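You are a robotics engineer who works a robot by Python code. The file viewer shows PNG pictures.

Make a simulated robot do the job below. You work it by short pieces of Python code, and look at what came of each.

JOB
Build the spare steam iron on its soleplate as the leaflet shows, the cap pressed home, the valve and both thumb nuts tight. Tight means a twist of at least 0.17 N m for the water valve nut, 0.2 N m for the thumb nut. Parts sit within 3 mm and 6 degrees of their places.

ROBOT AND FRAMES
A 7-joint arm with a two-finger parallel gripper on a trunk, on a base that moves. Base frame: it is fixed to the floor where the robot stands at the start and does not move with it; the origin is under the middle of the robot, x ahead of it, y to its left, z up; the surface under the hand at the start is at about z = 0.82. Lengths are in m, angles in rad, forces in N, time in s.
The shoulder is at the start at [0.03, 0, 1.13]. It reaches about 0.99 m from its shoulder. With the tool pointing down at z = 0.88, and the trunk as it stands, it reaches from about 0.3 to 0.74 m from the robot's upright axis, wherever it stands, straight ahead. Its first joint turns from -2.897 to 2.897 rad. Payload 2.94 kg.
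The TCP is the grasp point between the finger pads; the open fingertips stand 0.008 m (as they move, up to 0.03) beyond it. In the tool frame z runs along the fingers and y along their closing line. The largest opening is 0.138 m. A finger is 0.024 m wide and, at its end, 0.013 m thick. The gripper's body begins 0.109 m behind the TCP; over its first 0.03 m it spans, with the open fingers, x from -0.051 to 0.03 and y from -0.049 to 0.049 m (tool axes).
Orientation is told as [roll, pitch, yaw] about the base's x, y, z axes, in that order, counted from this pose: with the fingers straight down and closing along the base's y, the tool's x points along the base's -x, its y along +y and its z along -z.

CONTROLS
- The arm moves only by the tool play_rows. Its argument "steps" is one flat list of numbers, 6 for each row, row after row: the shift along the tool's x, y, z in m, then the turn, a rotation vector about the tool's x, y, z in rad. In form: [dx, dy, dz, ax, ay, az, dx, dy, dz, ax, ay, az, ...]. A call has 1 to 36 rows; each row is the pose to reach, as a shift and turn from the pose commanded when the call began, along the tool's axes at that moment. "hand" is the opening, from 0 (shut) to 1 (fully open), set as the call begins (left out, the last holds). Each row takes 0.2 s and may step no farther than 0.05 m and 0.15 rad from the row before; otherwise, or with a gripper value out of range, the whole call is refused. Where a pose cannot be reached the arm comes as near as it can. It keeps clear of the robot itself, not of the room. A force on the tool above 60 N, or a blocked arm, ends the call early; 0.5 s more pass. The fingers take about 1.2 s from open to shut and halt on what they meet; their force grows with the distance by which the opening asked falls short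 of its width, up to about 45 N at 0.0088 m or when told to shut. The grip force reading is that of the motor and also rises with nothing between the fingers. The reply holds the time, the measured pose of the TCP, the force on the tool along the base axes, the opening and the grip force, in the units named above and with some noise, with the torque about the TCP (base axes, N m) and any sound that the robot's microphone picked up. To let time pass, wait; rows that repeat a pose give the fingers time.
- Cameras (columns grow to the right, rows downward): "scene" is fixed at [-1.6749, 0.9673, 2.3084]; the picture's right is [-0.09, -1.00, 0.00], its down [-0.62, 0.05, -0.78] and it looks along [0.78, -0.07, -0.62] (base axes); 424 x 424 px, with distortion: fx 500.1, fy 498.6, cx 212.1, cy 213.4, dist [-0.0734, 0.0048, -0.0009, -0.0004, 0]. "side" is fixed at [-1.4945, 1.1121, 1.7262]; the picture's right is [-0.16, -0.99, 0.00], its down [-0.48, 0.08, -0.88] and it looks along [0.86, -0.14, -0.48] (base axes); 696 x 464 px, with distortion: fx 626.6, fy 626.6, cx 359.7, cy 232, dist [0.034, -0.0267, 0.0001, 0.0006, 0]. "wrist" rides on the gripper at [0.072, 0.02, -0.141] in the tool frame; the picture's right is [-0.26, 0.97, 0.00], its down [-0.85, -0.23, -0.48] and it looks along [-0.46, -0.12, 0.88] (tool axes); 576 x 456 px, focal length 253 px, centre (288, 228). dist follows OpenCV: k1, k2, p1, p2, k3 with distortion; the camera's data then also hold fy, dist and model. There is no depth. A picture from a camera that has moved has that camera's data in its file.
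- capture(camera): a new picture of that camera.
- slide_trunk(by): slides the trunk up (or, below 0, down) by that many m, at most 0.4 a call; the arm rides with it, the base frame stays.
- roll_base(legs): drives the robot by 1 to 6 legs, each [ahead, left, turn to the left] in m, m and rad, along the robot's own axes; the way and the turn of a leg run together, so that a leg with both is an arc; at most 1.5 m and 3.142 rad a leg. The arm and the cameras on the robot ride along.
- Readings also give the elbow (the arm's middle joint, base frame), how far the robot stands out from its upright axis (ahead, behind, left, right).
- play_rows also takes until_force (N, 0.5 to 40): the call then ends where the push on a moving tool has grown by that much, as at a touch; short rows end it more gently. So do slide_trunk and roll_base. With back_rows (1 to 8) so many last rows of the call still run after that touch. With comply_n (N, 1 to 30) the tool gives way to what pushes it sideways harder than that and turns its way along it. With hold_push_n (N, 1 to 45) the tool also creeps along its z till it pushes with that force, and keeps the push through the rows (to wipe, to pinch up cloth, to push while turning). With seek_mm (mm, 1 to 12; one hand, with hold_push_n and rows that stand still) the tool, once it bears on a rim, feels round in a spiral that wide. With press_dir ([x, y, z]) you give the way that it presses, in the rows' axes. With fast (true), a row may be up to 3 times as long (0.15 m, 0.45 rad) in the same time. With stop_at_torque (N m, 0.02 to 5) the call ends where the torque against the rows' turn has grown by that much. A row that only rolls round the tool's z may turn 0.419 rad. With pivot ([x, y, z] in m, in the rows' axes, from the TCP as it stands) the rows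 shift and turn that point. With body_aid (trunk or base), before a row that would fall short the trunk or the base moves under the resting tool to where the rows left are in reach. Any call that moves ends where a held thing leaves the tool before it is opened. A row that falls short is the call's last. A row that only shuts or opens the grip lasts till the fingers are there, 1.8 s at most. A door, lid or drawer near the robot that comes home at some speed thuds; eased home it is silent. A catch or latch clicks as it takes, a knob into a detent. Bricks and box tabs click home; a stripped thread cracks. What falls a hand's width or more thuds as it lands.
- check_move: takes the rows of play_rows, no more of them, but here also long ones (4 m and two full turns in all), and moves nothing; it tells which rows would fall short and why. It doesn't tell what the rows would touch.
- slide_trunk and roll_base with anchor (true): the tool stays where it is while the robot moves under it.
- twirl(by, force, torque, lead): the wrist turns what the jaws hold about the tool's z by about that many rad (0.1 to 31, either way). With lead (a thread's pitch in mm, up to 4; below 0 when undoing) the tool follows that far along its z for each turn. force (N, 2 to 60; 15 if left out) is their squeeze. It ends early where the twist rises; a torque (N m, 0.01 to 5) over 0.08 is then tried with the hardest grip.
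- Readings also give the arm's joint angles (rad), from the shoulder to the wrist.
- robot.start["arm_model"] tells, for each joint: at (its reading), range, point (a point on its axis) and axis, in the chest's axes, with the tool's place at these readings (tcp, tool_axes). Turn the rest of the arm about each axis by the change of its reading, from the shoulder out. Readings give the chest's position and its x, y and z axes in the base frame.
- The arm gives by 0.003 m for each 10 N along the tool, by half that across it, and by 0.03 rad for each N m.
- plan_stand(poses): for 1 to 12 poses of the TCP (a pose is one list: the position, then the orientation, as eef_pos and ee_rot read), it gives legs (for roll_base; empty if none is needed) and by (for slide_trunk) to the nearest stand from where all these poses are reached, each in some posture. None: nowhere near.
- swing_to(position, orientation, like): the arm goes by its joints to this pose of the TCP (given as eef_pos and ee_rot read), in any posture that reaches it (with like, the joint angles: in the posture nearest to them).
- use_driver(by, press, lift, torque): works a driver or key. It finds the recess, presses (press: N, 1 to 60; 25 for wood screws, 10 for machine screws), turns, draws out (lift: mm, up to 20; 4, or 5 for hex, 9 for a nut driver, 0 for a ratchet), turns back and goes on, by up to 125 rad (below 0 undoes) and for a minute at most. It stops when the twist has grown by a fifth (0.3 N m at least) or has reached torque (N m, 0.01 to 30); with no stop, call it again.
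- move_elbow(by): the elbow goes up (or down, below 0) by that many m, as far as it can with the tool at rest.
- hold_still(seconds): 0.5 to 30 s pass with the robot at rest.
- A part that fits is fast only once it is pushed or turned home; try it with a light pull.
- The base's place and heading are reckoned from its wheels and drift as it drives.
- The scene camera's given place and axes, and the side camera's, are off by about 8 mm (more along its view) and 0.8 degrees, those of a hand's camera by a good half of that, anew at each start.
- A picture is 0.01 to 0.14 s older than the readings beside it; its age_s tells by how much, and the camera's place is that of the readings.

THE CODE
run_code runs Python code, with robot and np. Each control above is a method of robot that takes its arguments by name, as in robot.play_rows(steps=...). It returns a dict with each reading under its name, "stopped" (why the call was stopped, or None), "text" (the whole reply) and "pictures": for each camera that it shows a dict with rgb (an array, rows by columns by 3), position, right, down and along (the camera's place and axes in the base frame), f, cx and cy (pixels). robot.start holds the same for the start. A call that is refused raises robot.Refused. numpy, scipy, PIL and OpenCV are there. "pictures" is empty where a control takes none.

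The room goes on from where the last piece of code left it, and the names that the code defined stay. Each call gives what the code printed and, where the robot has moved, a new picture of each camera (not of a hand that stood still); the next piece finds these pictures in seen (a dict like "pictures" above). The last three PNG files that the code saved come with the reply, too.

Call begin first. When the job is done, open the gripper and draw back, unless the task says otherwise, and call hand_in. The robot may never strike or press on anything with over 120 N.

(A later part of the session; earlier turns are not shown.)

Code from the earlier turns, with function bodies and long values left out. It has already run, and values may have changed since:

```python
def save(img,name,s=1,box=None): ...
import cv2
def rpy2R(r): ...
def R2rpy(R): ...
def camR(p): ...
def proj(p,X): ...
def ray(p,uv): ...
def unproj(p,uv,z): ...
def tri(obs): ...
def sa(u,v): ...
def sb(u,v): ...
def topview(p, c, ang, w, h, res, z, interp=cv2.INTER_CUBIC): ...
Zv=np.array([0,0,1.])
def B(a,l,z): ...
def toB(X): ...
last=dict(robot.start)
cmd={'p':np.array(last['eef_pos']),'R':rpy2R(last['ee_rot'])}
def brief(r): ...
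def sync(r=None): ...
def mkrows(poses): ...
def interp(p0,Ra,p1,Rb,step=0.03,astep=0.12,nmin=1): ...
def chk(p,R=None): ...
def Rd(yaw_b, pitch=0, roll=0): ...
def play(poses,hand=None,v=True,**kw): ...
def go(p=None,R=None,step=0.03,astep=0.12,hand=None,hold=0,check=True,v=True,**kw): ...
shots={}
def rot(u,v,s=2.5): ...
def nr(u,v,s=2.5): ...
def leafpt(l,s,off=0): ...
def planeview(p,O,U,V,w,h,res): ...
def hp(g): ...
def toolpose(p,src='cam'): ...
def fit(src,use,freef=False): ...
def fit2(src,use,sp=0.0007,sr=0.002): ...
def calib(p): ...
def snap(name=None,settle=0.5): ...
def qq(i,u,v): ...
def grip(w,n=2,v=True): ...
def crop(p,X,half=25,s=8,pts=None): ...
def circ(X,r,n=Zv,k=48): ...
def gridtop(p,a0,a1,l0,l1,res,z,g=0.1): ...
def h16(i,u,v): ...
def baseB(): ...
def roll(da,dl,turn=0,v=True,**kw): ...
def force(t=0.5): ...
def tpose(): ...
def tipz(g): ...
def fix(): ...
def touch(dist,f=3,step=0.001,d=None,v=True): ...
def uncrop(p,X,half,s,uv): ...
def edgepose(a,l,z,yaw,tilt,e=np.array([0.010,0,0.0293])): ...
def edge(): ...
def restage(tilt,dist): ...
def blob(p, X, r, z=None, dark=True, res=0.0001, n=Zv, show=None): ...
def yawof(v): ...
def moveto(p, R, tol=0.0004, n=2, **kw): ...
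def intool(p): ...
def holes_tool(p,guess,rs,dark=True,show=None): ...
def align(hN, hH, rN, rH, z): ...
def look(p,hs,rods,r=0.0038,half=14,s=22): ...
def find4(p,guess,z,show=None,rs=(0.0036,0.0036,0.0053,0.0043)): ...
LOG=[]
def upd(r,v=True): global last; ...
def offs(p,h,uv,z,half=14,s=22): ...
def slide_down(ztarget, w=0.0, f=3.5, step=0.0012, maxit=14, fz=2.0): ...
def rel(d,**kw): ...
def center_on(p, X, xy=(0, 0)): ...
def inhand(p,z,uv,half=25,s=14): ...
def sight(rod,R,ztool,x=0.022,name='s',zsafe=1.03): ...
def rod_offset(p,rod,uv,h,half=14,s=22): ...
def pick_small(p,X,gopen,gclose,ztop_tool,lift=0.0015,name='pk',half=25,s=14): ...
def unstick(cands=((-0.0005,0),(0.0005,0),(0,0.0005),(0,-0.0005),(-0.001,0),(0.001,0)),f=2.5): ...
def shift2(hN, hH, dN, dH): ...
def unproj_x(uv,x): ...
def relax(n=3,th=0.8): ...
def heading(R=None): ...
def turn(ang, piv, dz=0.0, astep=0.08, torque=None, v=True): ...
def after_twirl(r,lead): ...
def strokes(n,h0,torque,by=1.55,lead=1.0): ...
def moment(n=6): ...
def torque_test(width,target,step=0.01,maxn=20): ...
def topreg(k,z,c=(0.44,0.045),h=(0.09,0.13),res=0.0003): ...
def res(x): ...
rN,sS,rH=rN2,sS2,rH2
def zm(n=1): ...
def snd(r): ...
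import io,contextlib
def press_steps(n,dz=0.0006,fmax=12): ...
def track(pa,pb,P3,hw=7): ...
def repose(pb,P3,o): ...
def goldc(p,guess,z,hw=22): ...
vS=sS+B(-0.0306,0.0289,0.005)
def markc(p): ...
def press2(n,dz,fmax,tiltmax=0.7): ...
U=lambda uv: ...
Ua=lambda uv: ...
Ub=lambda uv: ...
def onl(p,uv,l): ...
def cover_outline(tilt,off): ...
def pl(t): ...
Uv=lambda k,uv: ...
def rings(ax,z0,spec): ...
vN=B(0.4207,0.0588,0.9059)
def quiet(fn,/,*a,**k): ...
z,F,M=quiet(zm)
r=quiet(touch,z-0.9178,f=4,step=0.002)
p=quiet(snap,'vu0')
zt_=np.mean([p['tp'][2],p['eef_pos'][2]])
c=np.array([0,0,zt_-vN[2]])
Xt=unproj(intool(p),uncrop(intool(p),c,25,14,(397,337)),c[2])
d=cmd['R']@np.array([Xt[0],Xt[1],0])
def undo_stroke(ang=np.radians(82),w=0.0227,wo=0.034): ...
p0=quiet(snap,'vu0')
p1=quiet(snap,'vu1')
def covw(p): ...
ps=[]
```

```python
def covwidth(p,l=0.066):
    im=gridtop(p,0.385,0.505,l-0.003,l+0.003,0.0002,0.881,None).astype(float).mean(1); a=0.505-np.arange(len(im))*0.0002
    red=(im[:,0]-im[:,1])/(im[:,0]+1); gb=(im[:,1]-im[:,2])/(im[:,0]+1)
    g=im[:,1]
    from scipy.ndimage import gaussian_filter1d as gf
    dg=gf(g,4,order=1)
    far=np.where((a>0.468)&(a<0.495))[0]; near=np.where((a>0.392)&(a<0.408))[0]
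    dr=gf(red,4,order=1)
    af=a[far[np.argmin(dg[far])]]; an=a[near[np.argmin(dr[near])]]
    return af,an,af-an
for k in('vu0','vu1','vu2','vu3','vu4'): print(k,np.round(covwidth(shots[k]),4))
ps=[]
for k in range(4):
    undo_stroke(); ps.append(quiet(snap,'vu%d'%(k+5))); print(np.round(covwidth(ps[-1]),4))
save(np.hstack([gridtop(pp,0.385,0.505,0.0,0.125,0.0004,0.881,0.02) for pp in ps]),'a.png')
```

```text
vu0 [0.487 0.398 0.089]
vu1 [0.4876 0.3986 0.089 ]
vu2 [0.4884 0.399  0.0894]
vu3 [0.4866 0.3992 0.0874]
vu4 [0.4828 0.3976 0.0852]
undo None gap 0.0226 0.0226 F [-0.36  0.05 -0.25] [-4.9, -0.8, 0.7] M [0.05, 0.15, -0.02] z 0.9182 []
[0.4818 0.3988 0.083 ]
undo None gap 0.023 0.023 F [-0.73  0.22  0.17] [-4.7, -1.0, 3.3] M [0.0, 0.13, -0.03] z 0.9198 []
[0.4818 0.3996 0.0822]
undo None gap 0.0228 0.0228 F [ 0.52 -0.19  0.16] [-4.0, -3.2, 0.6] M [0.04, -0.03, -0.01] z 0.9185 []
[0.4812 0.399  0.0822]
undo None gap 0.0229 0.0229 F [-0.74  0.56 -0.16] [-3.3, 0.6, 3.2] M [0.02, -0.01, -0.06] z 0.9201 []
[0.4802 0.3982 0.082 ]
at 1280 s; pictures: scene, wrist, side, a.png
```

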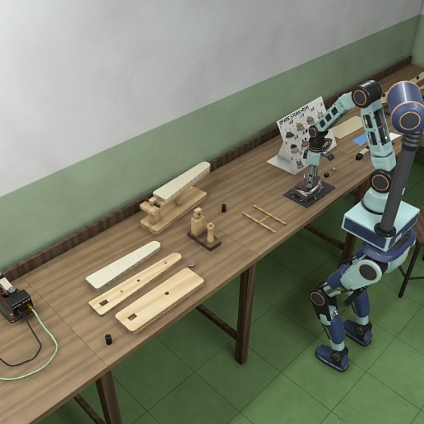

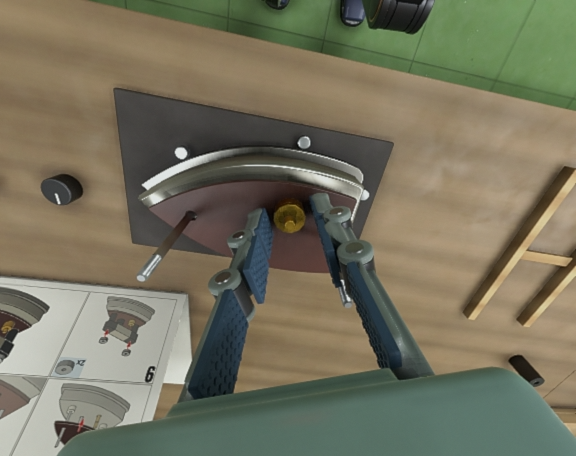

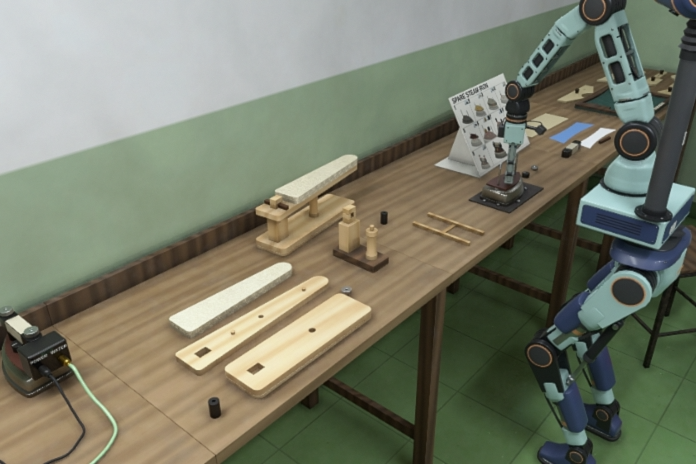

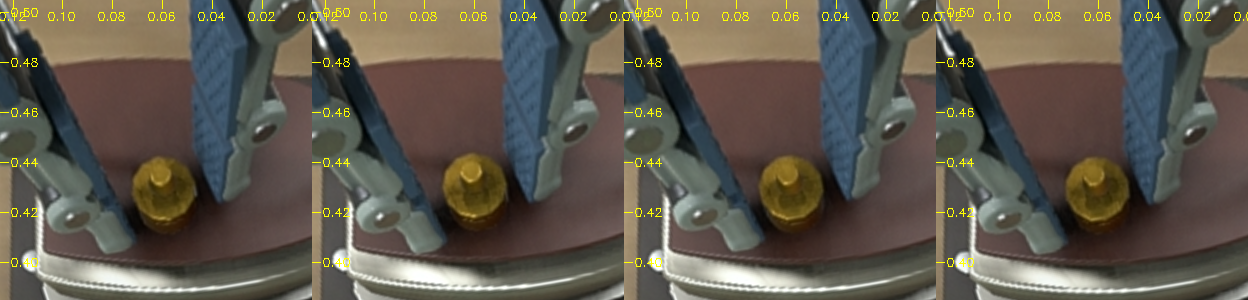

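```python
vCmd=cmd['p'].copy(); print(toB(vCmd),toB(tpose()[0]))
quiet(rel,0.03*Zv,step=0.008); quiet(go,np.array([*cmd['p'][:2],1.03]),step=0.02,v=False)
quiet(grip,0.038,n=1)
r=quiet(go,B(0.46,-0.155,1.03),Rd(-90),v=False); print(r['stopped'])
r=quiet(go,B(0.46,-0.155,0.89),Rd(-90),step=0.018,v=False); p=quiet(snap,'capv4')
save(gridtop(p,0.43,0.49,-0.185,-0.125,0.0001,0.836,0.01),'a.png'); save(crop(shots['vu8'],B(0.46,-0.155,0.83),25,10),'b.png')
```

```text
[0.4224 0.0582 0.9182] [0.4225 0.0604 0.9183]
None
at 1290 s; pictures: scene, wrist, side, a.png, b.png
```

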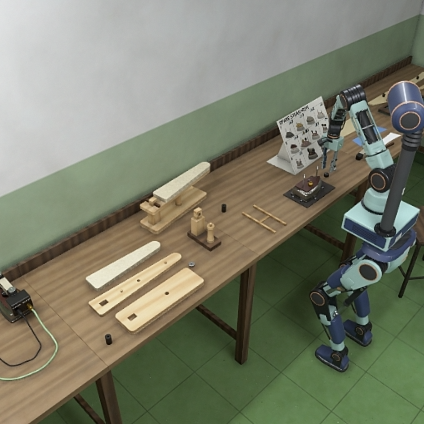

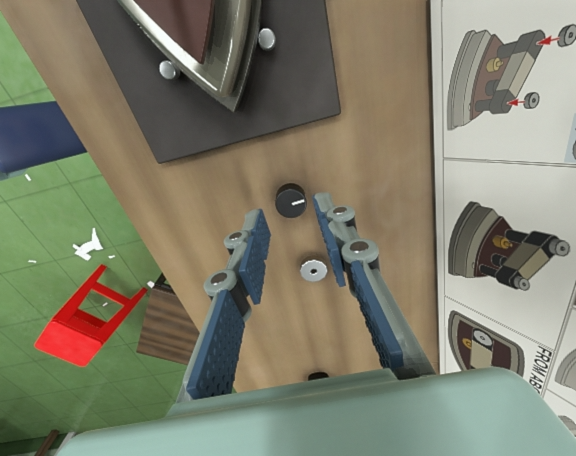

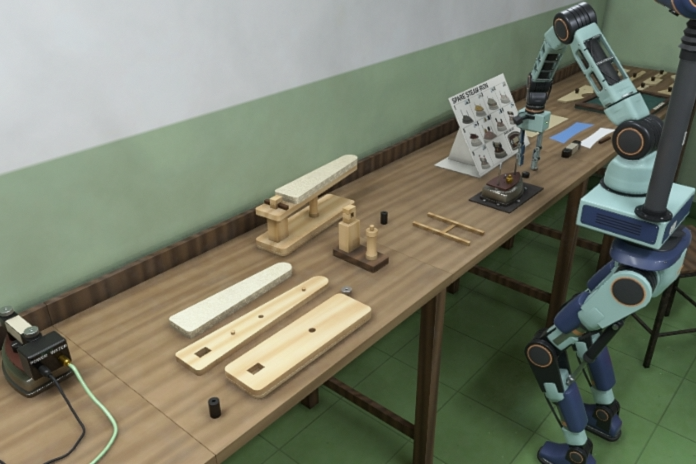

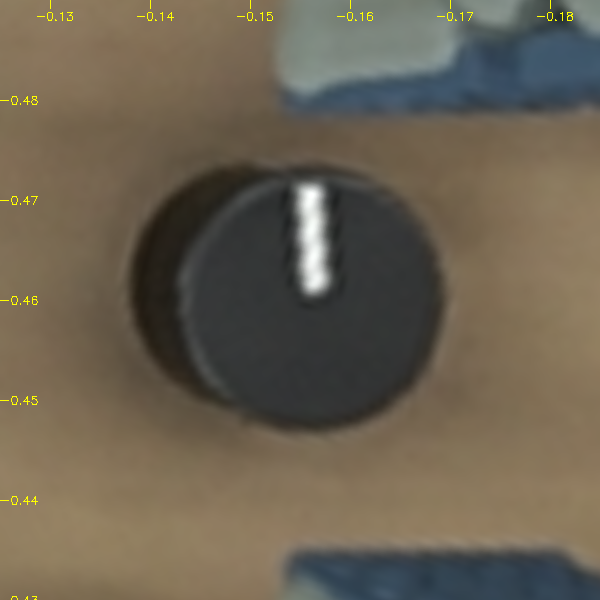

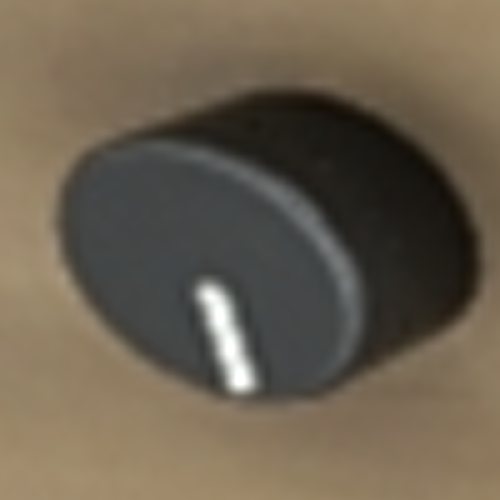

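```python
quiet(pick_small,p,B(0.460,-0.1562,0.836),0.036,0.013,0.0175,lift=0.004); print(last['finger_gap'])
imA=np.hstack([crop(intool(shots[k]),np.array([0,0,0.0175]),25,14,[np.array([0,0,0.0175])]) for k in ('capt1','pkb')])
print(markc(shots['pkb']),markc(shots['capt1']))
quiet(go,B(0.46,-0.155,1.03),step=0.025,v=False)
p=quiet(sight,sS,Rd(-92),0.0335+0.0045,x=0.018,name='capj0'); save(imA,'b.png')
```

```text
0.0269
[298.2917 221.4204] [298.2798 221.8521]
at 1306 s; pictures: scene, wrist, side, a.png, b.png
```

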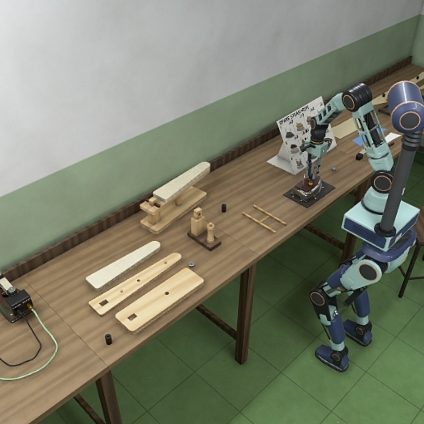

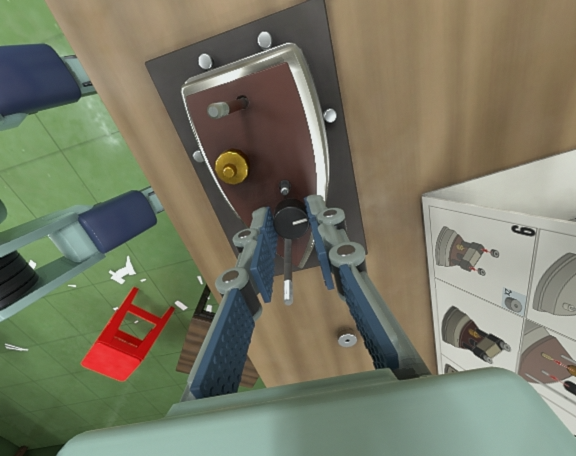

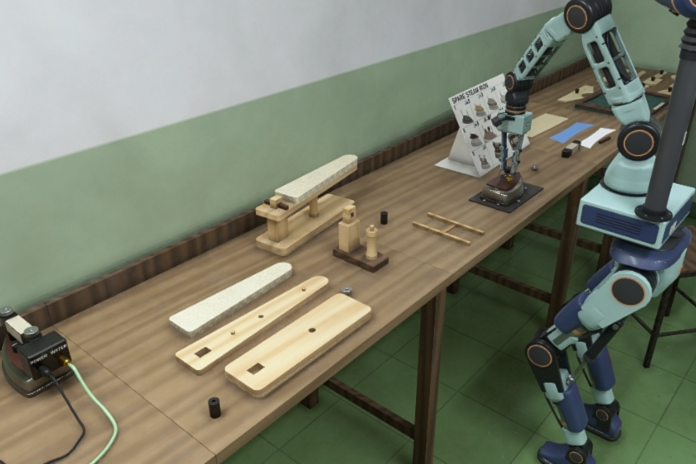

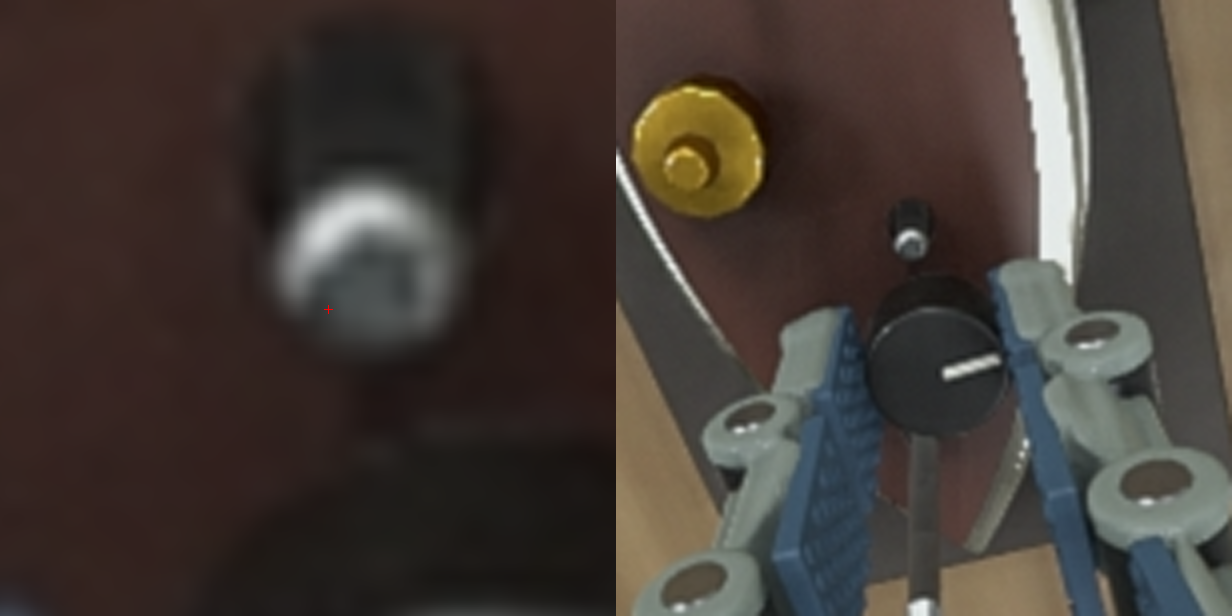

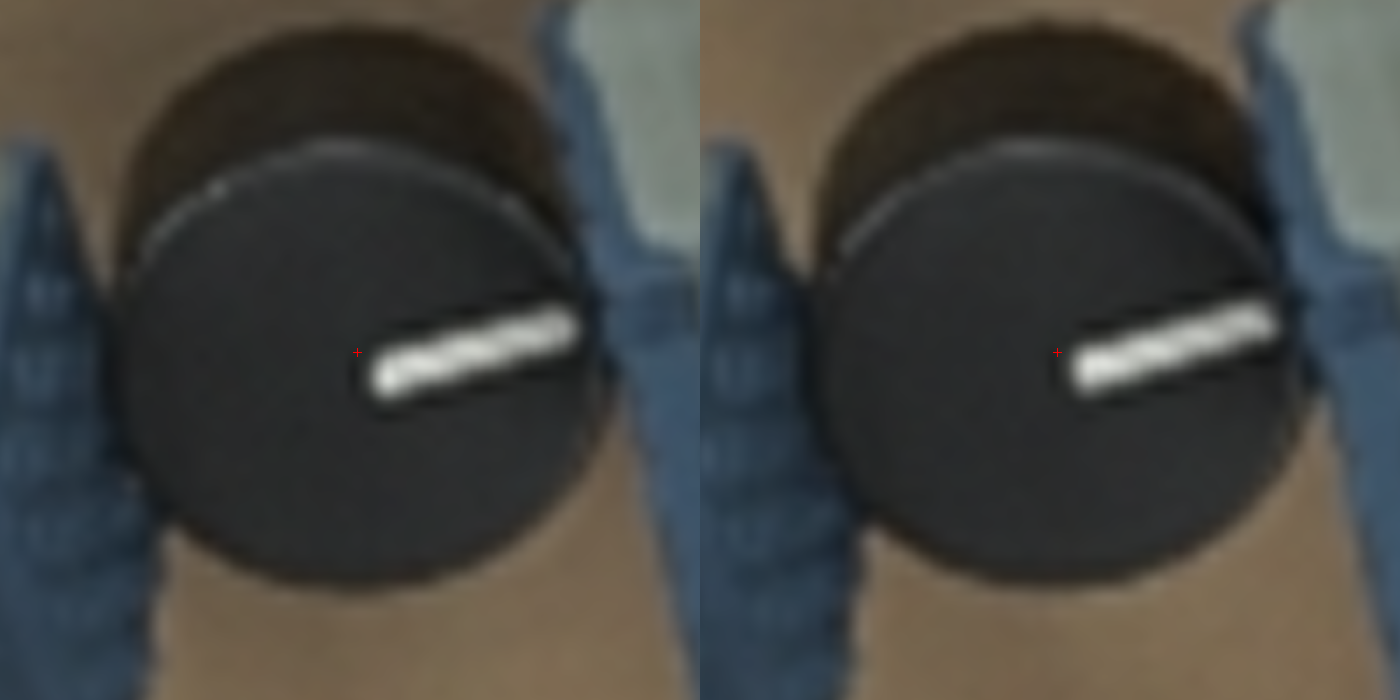

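```python
hC=np.array([-0.0012,-0.0001])
d=rod_offset(p,sS,(368,290),hC); print(d); quiet(go,cmd['p']+d,Rd(-93),step=0.006,v=False); pp=quiet(snap,'capj1')
c,n=goldc(pp,vS,0.899); zt_=np.mean([pp['tp'][2],pp['eef_pos'][2]]); print(unproj(intool(pp),c,zt_-0.899),toB(pp['tp']),last['ee_rot'])
r=touch(0.018,f=3,step=0.0007); print(quiet(zm,2),toB(tpose()[0]))
```

```text
rod in tool [ 0.0161 -0.0006  0.0375] world [0.4525 0.0287 0.892 ]
[-0.0111  0.0133  0.    ]
[ 0.0286 -0.0307  0.0311] [0.4508 0.0295 0.9298] [-0.007, -0.002, -0.919]
   ! 1309.4 stops so far: 2
TOUCH stopped in row 8: the force on the tool  at [0.4525 0.0286 0.9257] F [0.3, 1.0, 0.2] M [0.03, 0.0, 0.02] gap 0.0269 []
(np.float64(0.9259942387572191), array([0.05 , 0.22 , 0.155]), array([ 0.005,  0.03 , -0.005])) [0.4527 0.0286 0.9257]
at 1310 s; pictures: scene, wrist, side
```

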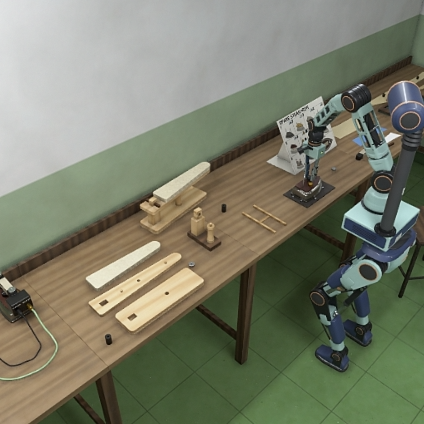

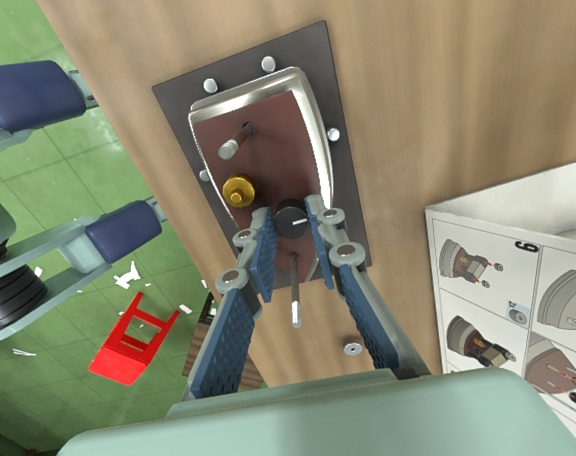

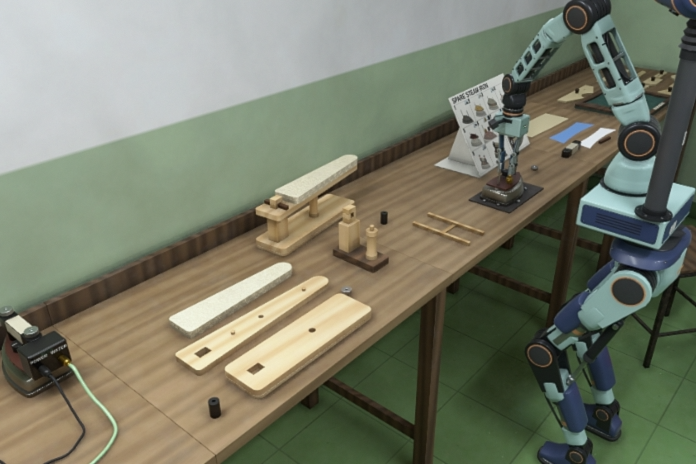

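```python
def vtool(pp,zv):
    c,n=goldc(pp,vS,0); zt_=np.mean([pp['tp'][2],pp['eef_pos'][2]]); V=unproj(intool(pp),c,zt_-zv)
    h=heading(pp['tR']); a=np.radians(h+90)
    # stem = valve - (0.0304 along l, -0.0286 along a), turned into the tool's axes
    dv=pp['tR'].T@B(-0.0286,0.0304,0); return V[:2]-dv[:2],h
pp=quiet(snap,'capj2')
for k,zv in(('capi8',0.897),('capi9',0.897),('capp0',0.897),('capi2',0.897),('capj0',0.899),('capj1',0.899),('capj2',0.899)): print(k,vtool(shots[k],zv))
```

```text
capi8 (array([ 0.0173, -0.0011]), np.float64(-92.0064693382774))
capi9 (array([-0.0005, -0.0001]), np.float64(-92.03974410521809))
capp0 (array([-0.0005, -0.0011]), np.float64(-92.03401892139077))
capi2 (array([-0.0012, -0.0015]), np.float64(-89.99105056682512))
capj0 (array([ 0.0166, -0.001 ]), np.float64(-91.81249943883647))
capj1 (array([-0.0003, -0.0006]), np.float64(-92.82694254478342))
capj2 (array([ 0.0006, -0.0015]), np.float64(-92.73982599705492))
at 1311 s; pictures: scene, wrist, side
```

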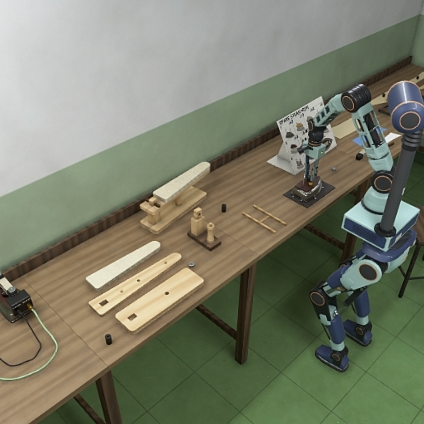

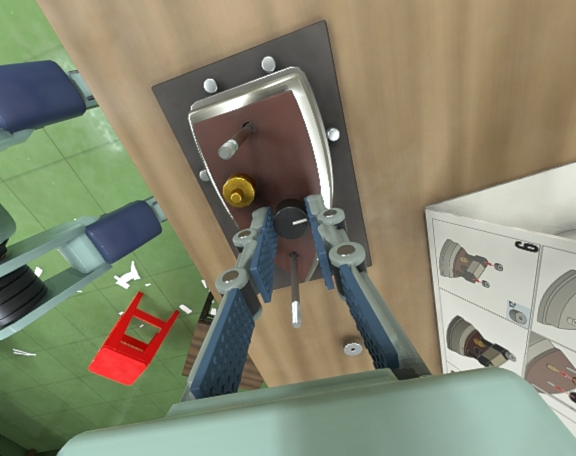

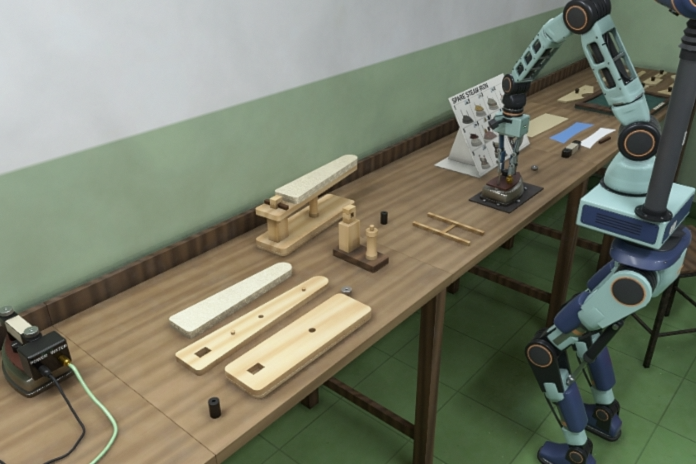

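```python
quiet(rel,cmd['R']@np.array([0.0013,-0.0008,0])+0.001*Zv,check=False)
r=touch(0.016,f=3.5,step=0.0007); print(quiet(zm,2),toB(tpose()[0])); print(vtool(quiet(snap,'capj3'),0.899))
```

```text
! 1315.7 heard: snap
   ! 1315.7 stops so far: 2
TOUCH stopped in row 18: the force on the tool at [0.4521 0.0292 0.916 ] F [0.0, -0.2, -0.9] M [0.02, -0.03, -0.04] gap 0.0269 ['heard: snap']
(np.float64(0.9157324107412776), array([0.305, 1.835, 0.065]), array([ 0.055, -0.045,  0.   ])) [0.452  0.0291 0.9159]
(array([-0.0002, -0.0012]), np.float64(-92.82217827533043))
at 1317 s; pictures: scene, wrist, side
```

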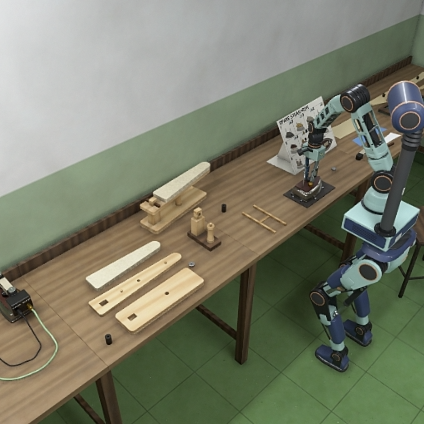

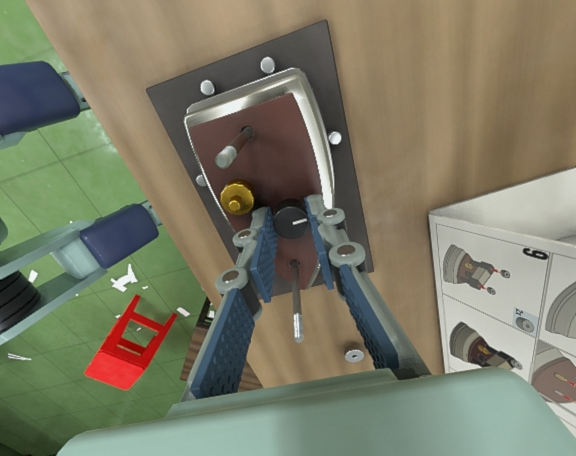

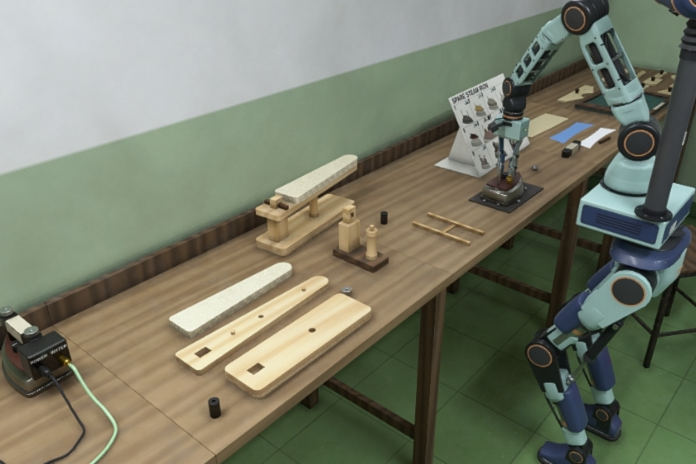

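```python
m0=markc(shots['capj3']); pc=cmd['p'].copy()
press2(10,0.0013,14)
quiet(go,np.array([*cmd['p'][:2],pc[2]]),step=0.002,check=False,v=False); print(quiet(zm))
for k in range(8):
    r=quiet(go,cmd['p']+0.0007*Zv,check=False,v=False); z,F,M=quiet(zm); print('cmd %.4f z %.4f'%(cmd['p'][2],z),toB(F).round(1),last['finger_gap'],[x for x in snd(r) if 'stops so far' not in x])
    if F[2]<-3: break
quiet(go,np.array([*cmd['p'][:2],pc[2]]),step=0.002,check=False,v=False); print(quiet(zm))
```

```text
cmd 0.9156 z 0.9158 F [ 2.1 -0.8  0.1] M [-0.05 -0.14 -0.04] gap 0.0269 mark [-0.06 -0.02] [0.001, 0.001] []
cmd 0.9143 z 0.9149 F [ 2.  -1.1  2.6] M [-0.04 -0.15 -0.06] gap 0.0269 mark [-0.1  -0.03] [0.002, 0.001] []
cmd 0.9130 z 0.9149 F [-0.  -0.2  8. ] M [-0.03 -0.17  0.  ] gap 0.0269 mark [-0.04 -0.12] [0.007, 0.002] []
cmd 0.9117 z 0.9160 F [-1.5 -1.  10.7] M [-0.04 -0.15 -0.02] gap 0.0269 mark [-0.08 -0.13] [0.005, 0.002] []
cmd 0.9104 z 0.9160 F [-1.2 -0.3 13. ] M [ 0.03 -0.14 -0.03] gap 0.0269 mark [-0.14 -0.17] [0.005, 0.004] []
cmd 0.9091 z 0.9150 F [ 0.5  1.4 17.6] M [ 0.02 -0.08  0.01] gap 0.0269 mark [-0.09 -0.17] [0.004, 0.005] []
(np.float64(0.9158505674774925), array([-0.75,  3.06, -3.01]), array([ 0.2 , -0.14,  0.02]))
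cmd 0.9176 z 0.9159 [ 1.2  2.6 -2.6] 0.0269 []
cmd 0.9183 z 0.9159 [ 1.8  2.1 -4.8] 0.0269 []
(np.float64(0.9158620390294275), array([-0.58,  2.67, -4.81]), array([ 0.23, -0.17,  0.04]))
at 1329 s; pictures: scene, wrist, side
```

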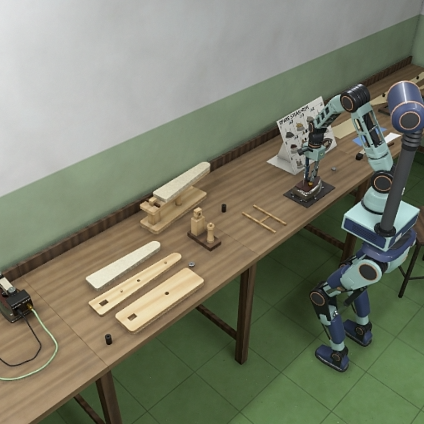

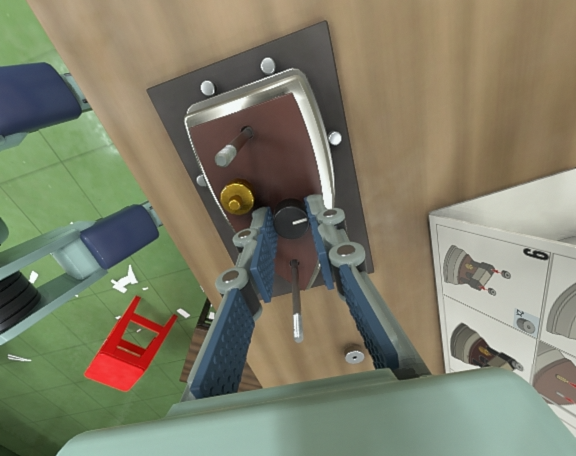

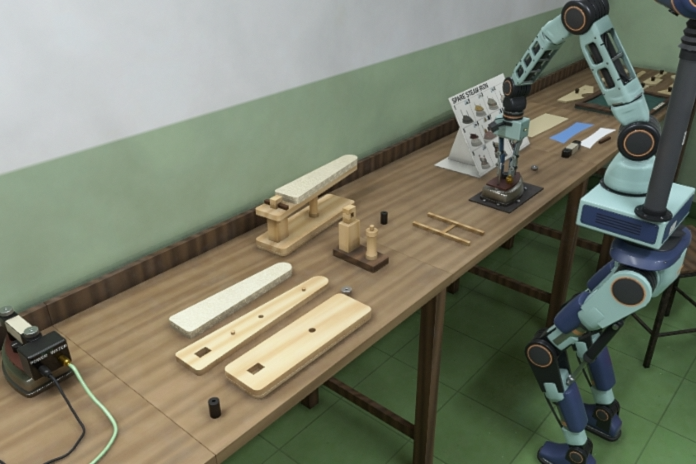

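```python
quiet(go,cmd['p']-0.002*Zv+B(0.0005,0.0008,0),step=0.002,check=False,v=False); print(quiet(zm))
quiet(grip,0.033,n=2); quiet(rel,0.025*Zv,step=0.005); p=quiet(snap,'after_cap')
quiet(grip,0.031,n=2) if False else None
quiet(go,np.array([*cmd['p'][:2],1.0]),step=0.015,v=False)
quiet(grip,0.036,n=1); quiet(grip,0.031,n=2)
quiet(go,B(0.4215,0.0588,1.0),Rd(-77),v=False)
r=quiet(go,B(0.4215,0.0588,0.934),Rd(-77),step=0.008,v=False,until_force=5); print(r['stopped'])
p=quiet(snap,'vt0'); vN=B(0.4212,0.0588,0.9077); save(crop(p,vN,25,14,[vN,circ(vN-0.0097*Zv,0.0114)]),'a.png')
save(gridtop(shots['after_cap'],0.38,0.50,-0.04,0.13,0.0002,0.898,0.02),'b.png')
```

```text
(np.float64(0.9158490956956432), array([-0.96,  2.23,  2.77]), array([ 0.18, -0.14,  0.04]))
None
at 1341 s; pictures: scene, wrist, side, a.png, b.png
```

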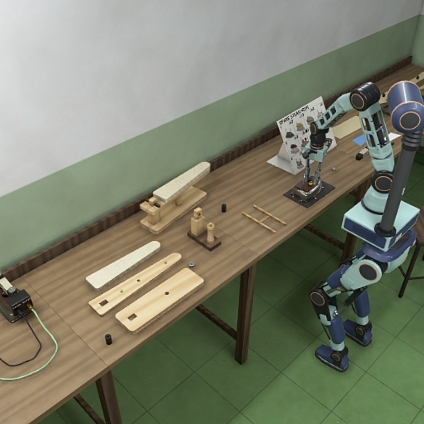

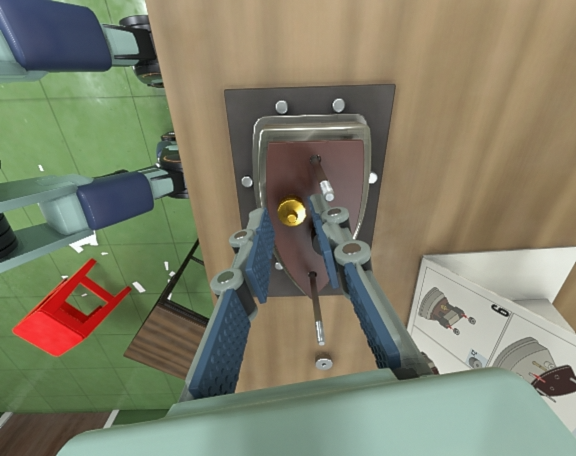

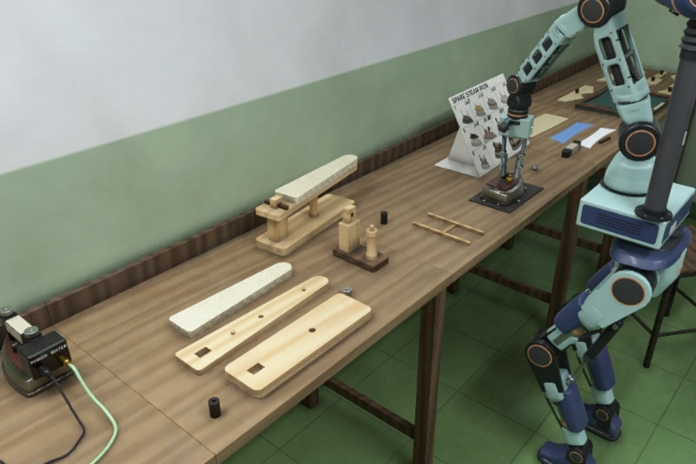

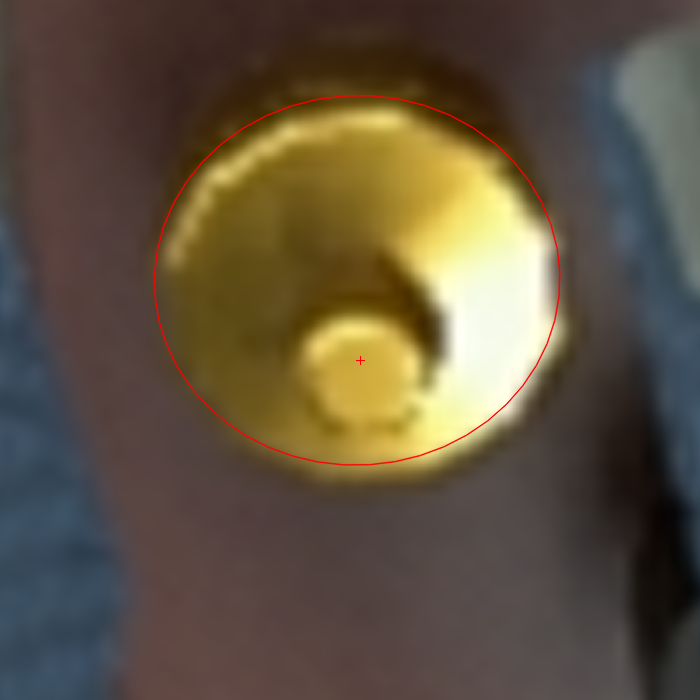

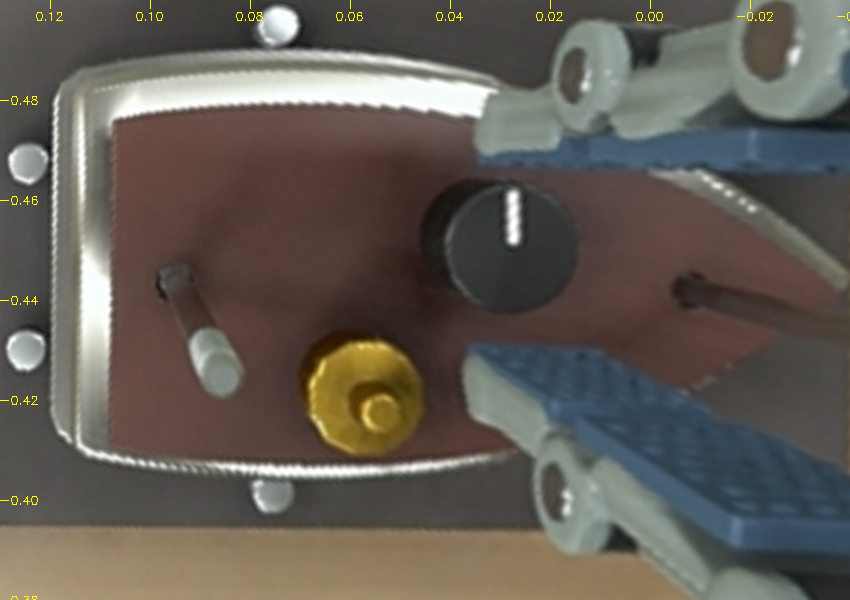

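```python
X=unproj(p,uncrop(p,vN,25,14,(362,373)),vN[2]); d=center_on(p,X); print(toB(X),d); quiet(rel,d)
z,F,M=quiet(zm); r=quiet(touch,z-0.916,f=4,step=0.002); print(r['stopped'],quiet(zm))
p=quiet(snap,'vt1'); zt_=np.mean([p['tp'][2],p['eef_pos'][2]]); c=np.array([0,0,zt_-vN[2]]); print(c,toB(p['tp']))
save(crop(intool(p),c,25,14,[c,circ(c+0.0097*Zv,0.0114)]),'a.png')
```

```text
[0.4213 0.058  0.9077] [ 0.0016 -0.0012  0.    ]
None (np.float64(0.9144735843868994), array([ 0.5 ,  0.17, -0.51]), array([-0.02,  0.  ,  0.  ]))
[0.     0.     0.0071] [0.4235 0.0581 0.9138]
at 1346 s; pictures: scene, wrist, side, a.png
```

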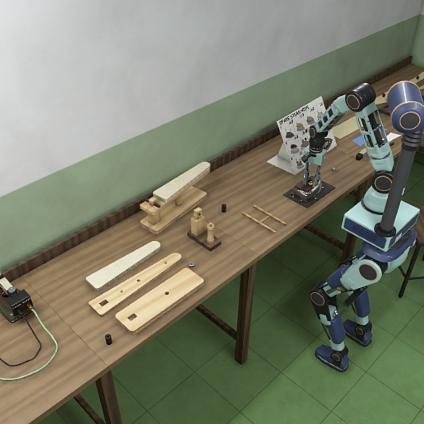

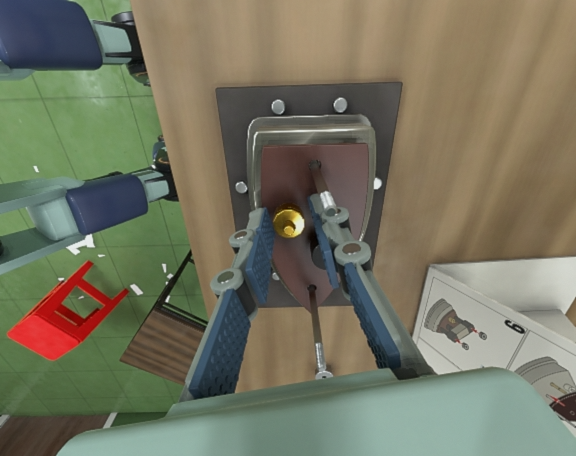

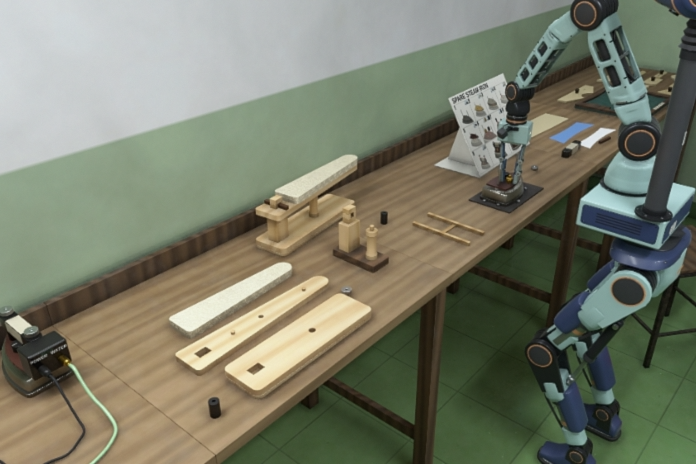

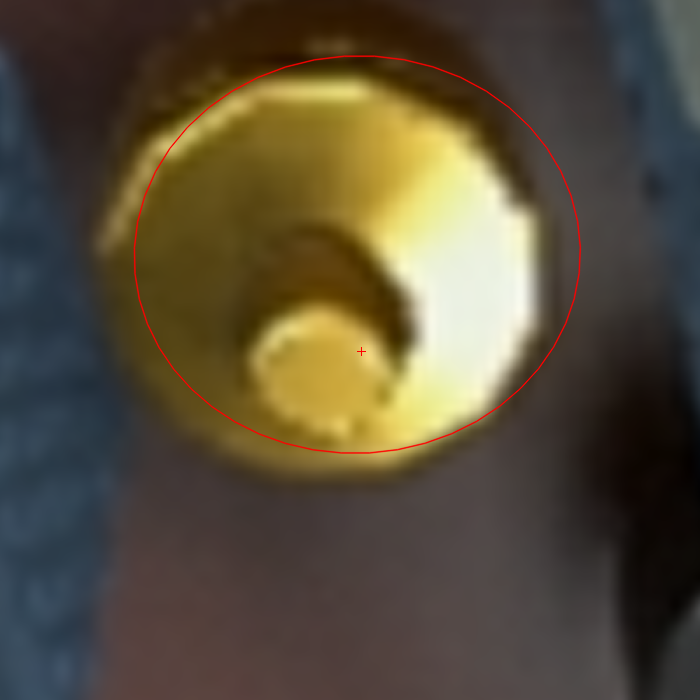

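```python
Xt=unproj(intool(p),uncrop(intool(p),c,25,14,(322,372)),c[2]); print(Xt); d=cmd['R']@np.array([Xt[0],Xt[1],0]); d[2]=0.0005; quiet(rel,d)
quiet(turn,-np.radians(15),(0,0)); print(heading(),quiet(zm))
M00=quiet(moment,6)[0]; print(M00)
TOT=[0.0]
def tight_stroke(ang=30,w=0.0227,wo=0.031,tq=0.22,pitch=1.0,name=None,back=True):
    a=np.radians(ang); h0=heading()
    quiet(grip,w-0.012,n=3); g=last['finger_gap']
    r=quiet(turn,a,(0,0),dz=0.001*pitch*a/(2*np.pi),astep=0.04,torque=tq); s=[x for x in snd(r) if 'stops so far' not in x]
    M,F=quiet(moment,3); da=(h0-heading()+180)%360-180; TOT[0]+=da
    print('tot %.0f'%TOT[0],'gap',g,last['finger_gap'],'Mz %.3f'%(M[2]-M00[2]),'F',toB(F).round(1),'z',last['eef_pos'][2],[x[:60] for x in s])
    if back:
        quiet(grip,wo,n=2); r2=quiet(turn,-np.radians(da),(0,0),astep=0.15)
        if name: quiet(snap,name)
    return r,M[2]-M00[2]
for k in range(8):
    r,m=tight_stroke(name='vs%d'%k)
    if r['stopped'] or m>0.1: break
save(np.hstack([cv2.resize(shots[kk]['rgb'][95:325,225:395],None,fx=3,fy=3,interpolation=cv2.INTER_CUBIC) for kk in('vs0','vs%d'%k)]),'a.png')
```

```text
[-0.0006 -0.0021  0.0071]
-62.00000000000002 (np.float64(0.9165654750590391), array([-0.37, -0.23,  0.09]), array([ 0.02, -0.03,  0.03]))
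[-0.      0.0083  0.005 ]
tot 30 gap 0.0228 0.0228 Mz -0.008 F [ 1.9  1.8 -0. ] z 0.9155 []
tot 60 gap 0.0223 0.0223 Mz -0.002 F [ 2.2  1.8 -0.2] z 0.9149 []
tot 90 gap 0.0227 0.0227 Mz 0.022 F [1.9 2.  0.1] z 0.9148 []
tot 120 gap 0.0229 0.0229 Mz -0.018 F [-0.   0.3  0.2] z 0.9153 []
tot 150 gap 0.0225 0.0225 Mz 0.012 F [ 2.2  1.6 -0.1] z 0.9149 []
tot 180 gap 0.0228 0.0228 Mz 0.002 F [0.9 3.8 0.2] z 0.9151 []
tot 210 gap 0.0228 0.0228 Mz -0.002 F [0.6 3.3 0. ] z 0.9137 []
tot 240 gap 0.0223 0.0223 Mz -0.018 F [ 0.  -0.3 -0. ] z 0.9153 []
at 1418 s; pictures: scene, wrist, side, a.png
```

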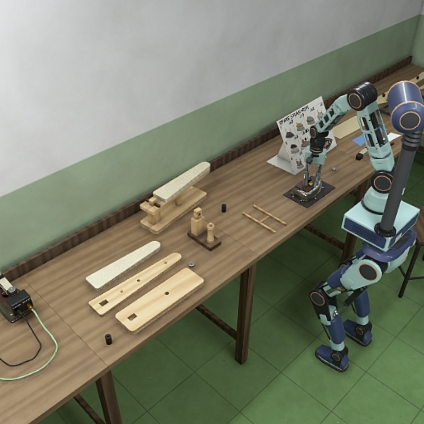

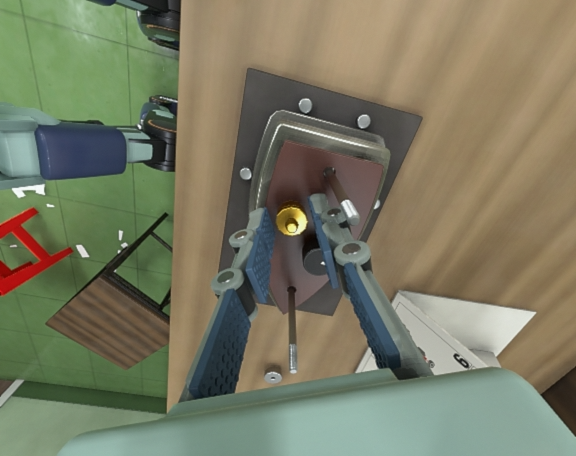

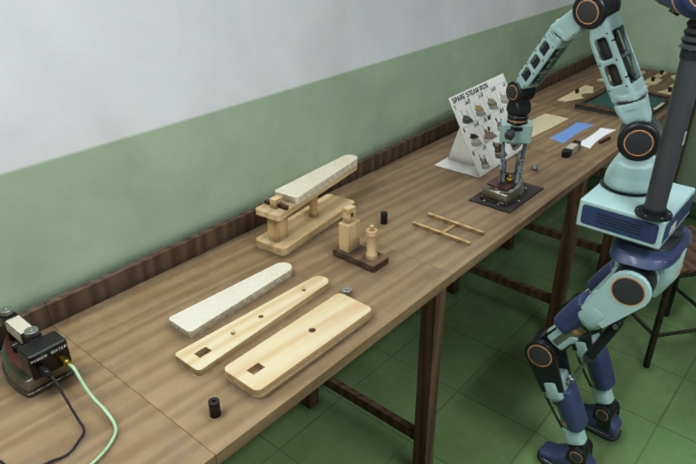

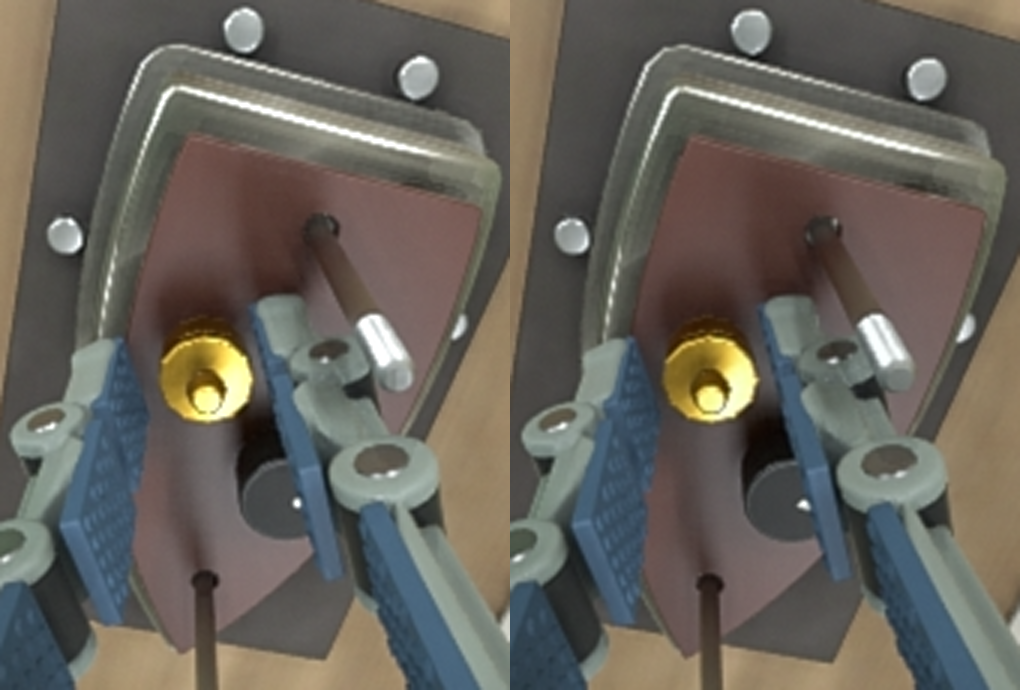

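```python
ks=[]
for k in range(8,14):
    r,m=tight_stroke(name='vs%d'%k); ks.append('vs%d'%k)
    if r['stopped'] or m>0.1 or any('heard' in x for x in snd(r)): break
save(np.hstack([cv2.resize(shots[kk]['rgb'][95:325,225:395],None,fx=2.5,fy=2.5,interpolation=cv2.INTER_CUBIC) for kk in ['vs7']+ks[::-1][::2][::-1]]),'a.png')
print([l for t in LOG[-80:] for l in t.split('\n') if 'heard' in l])
```

```text
tot 270 gap 0.0227 0.0227 Mz -0.025 F [-0.5  0.3 -0.3] z 0.9146 []
tot 300 gap 0.0227 0.0227 Mz -0.025 F [-1.9  1.7 -2.9] z 0.9139 []
tot 330 gap 0.0224 0.0224 Mz -0.002 F [-0.5  0.2 -3.1] z 0.9135 []
tot 360 gap 0.0226 0.0226 Mz 0.042 F [-0.2  0.2  2.7] z 0.9142 []
tot 390 gap 0.0229 0.0229 Mz -0.005 F [1.6 2.7 0.2] z 0.9143 ['heard: pop']
['heard: pop']
at 1463 s; pictures: scene, wrist, side, a.png
```

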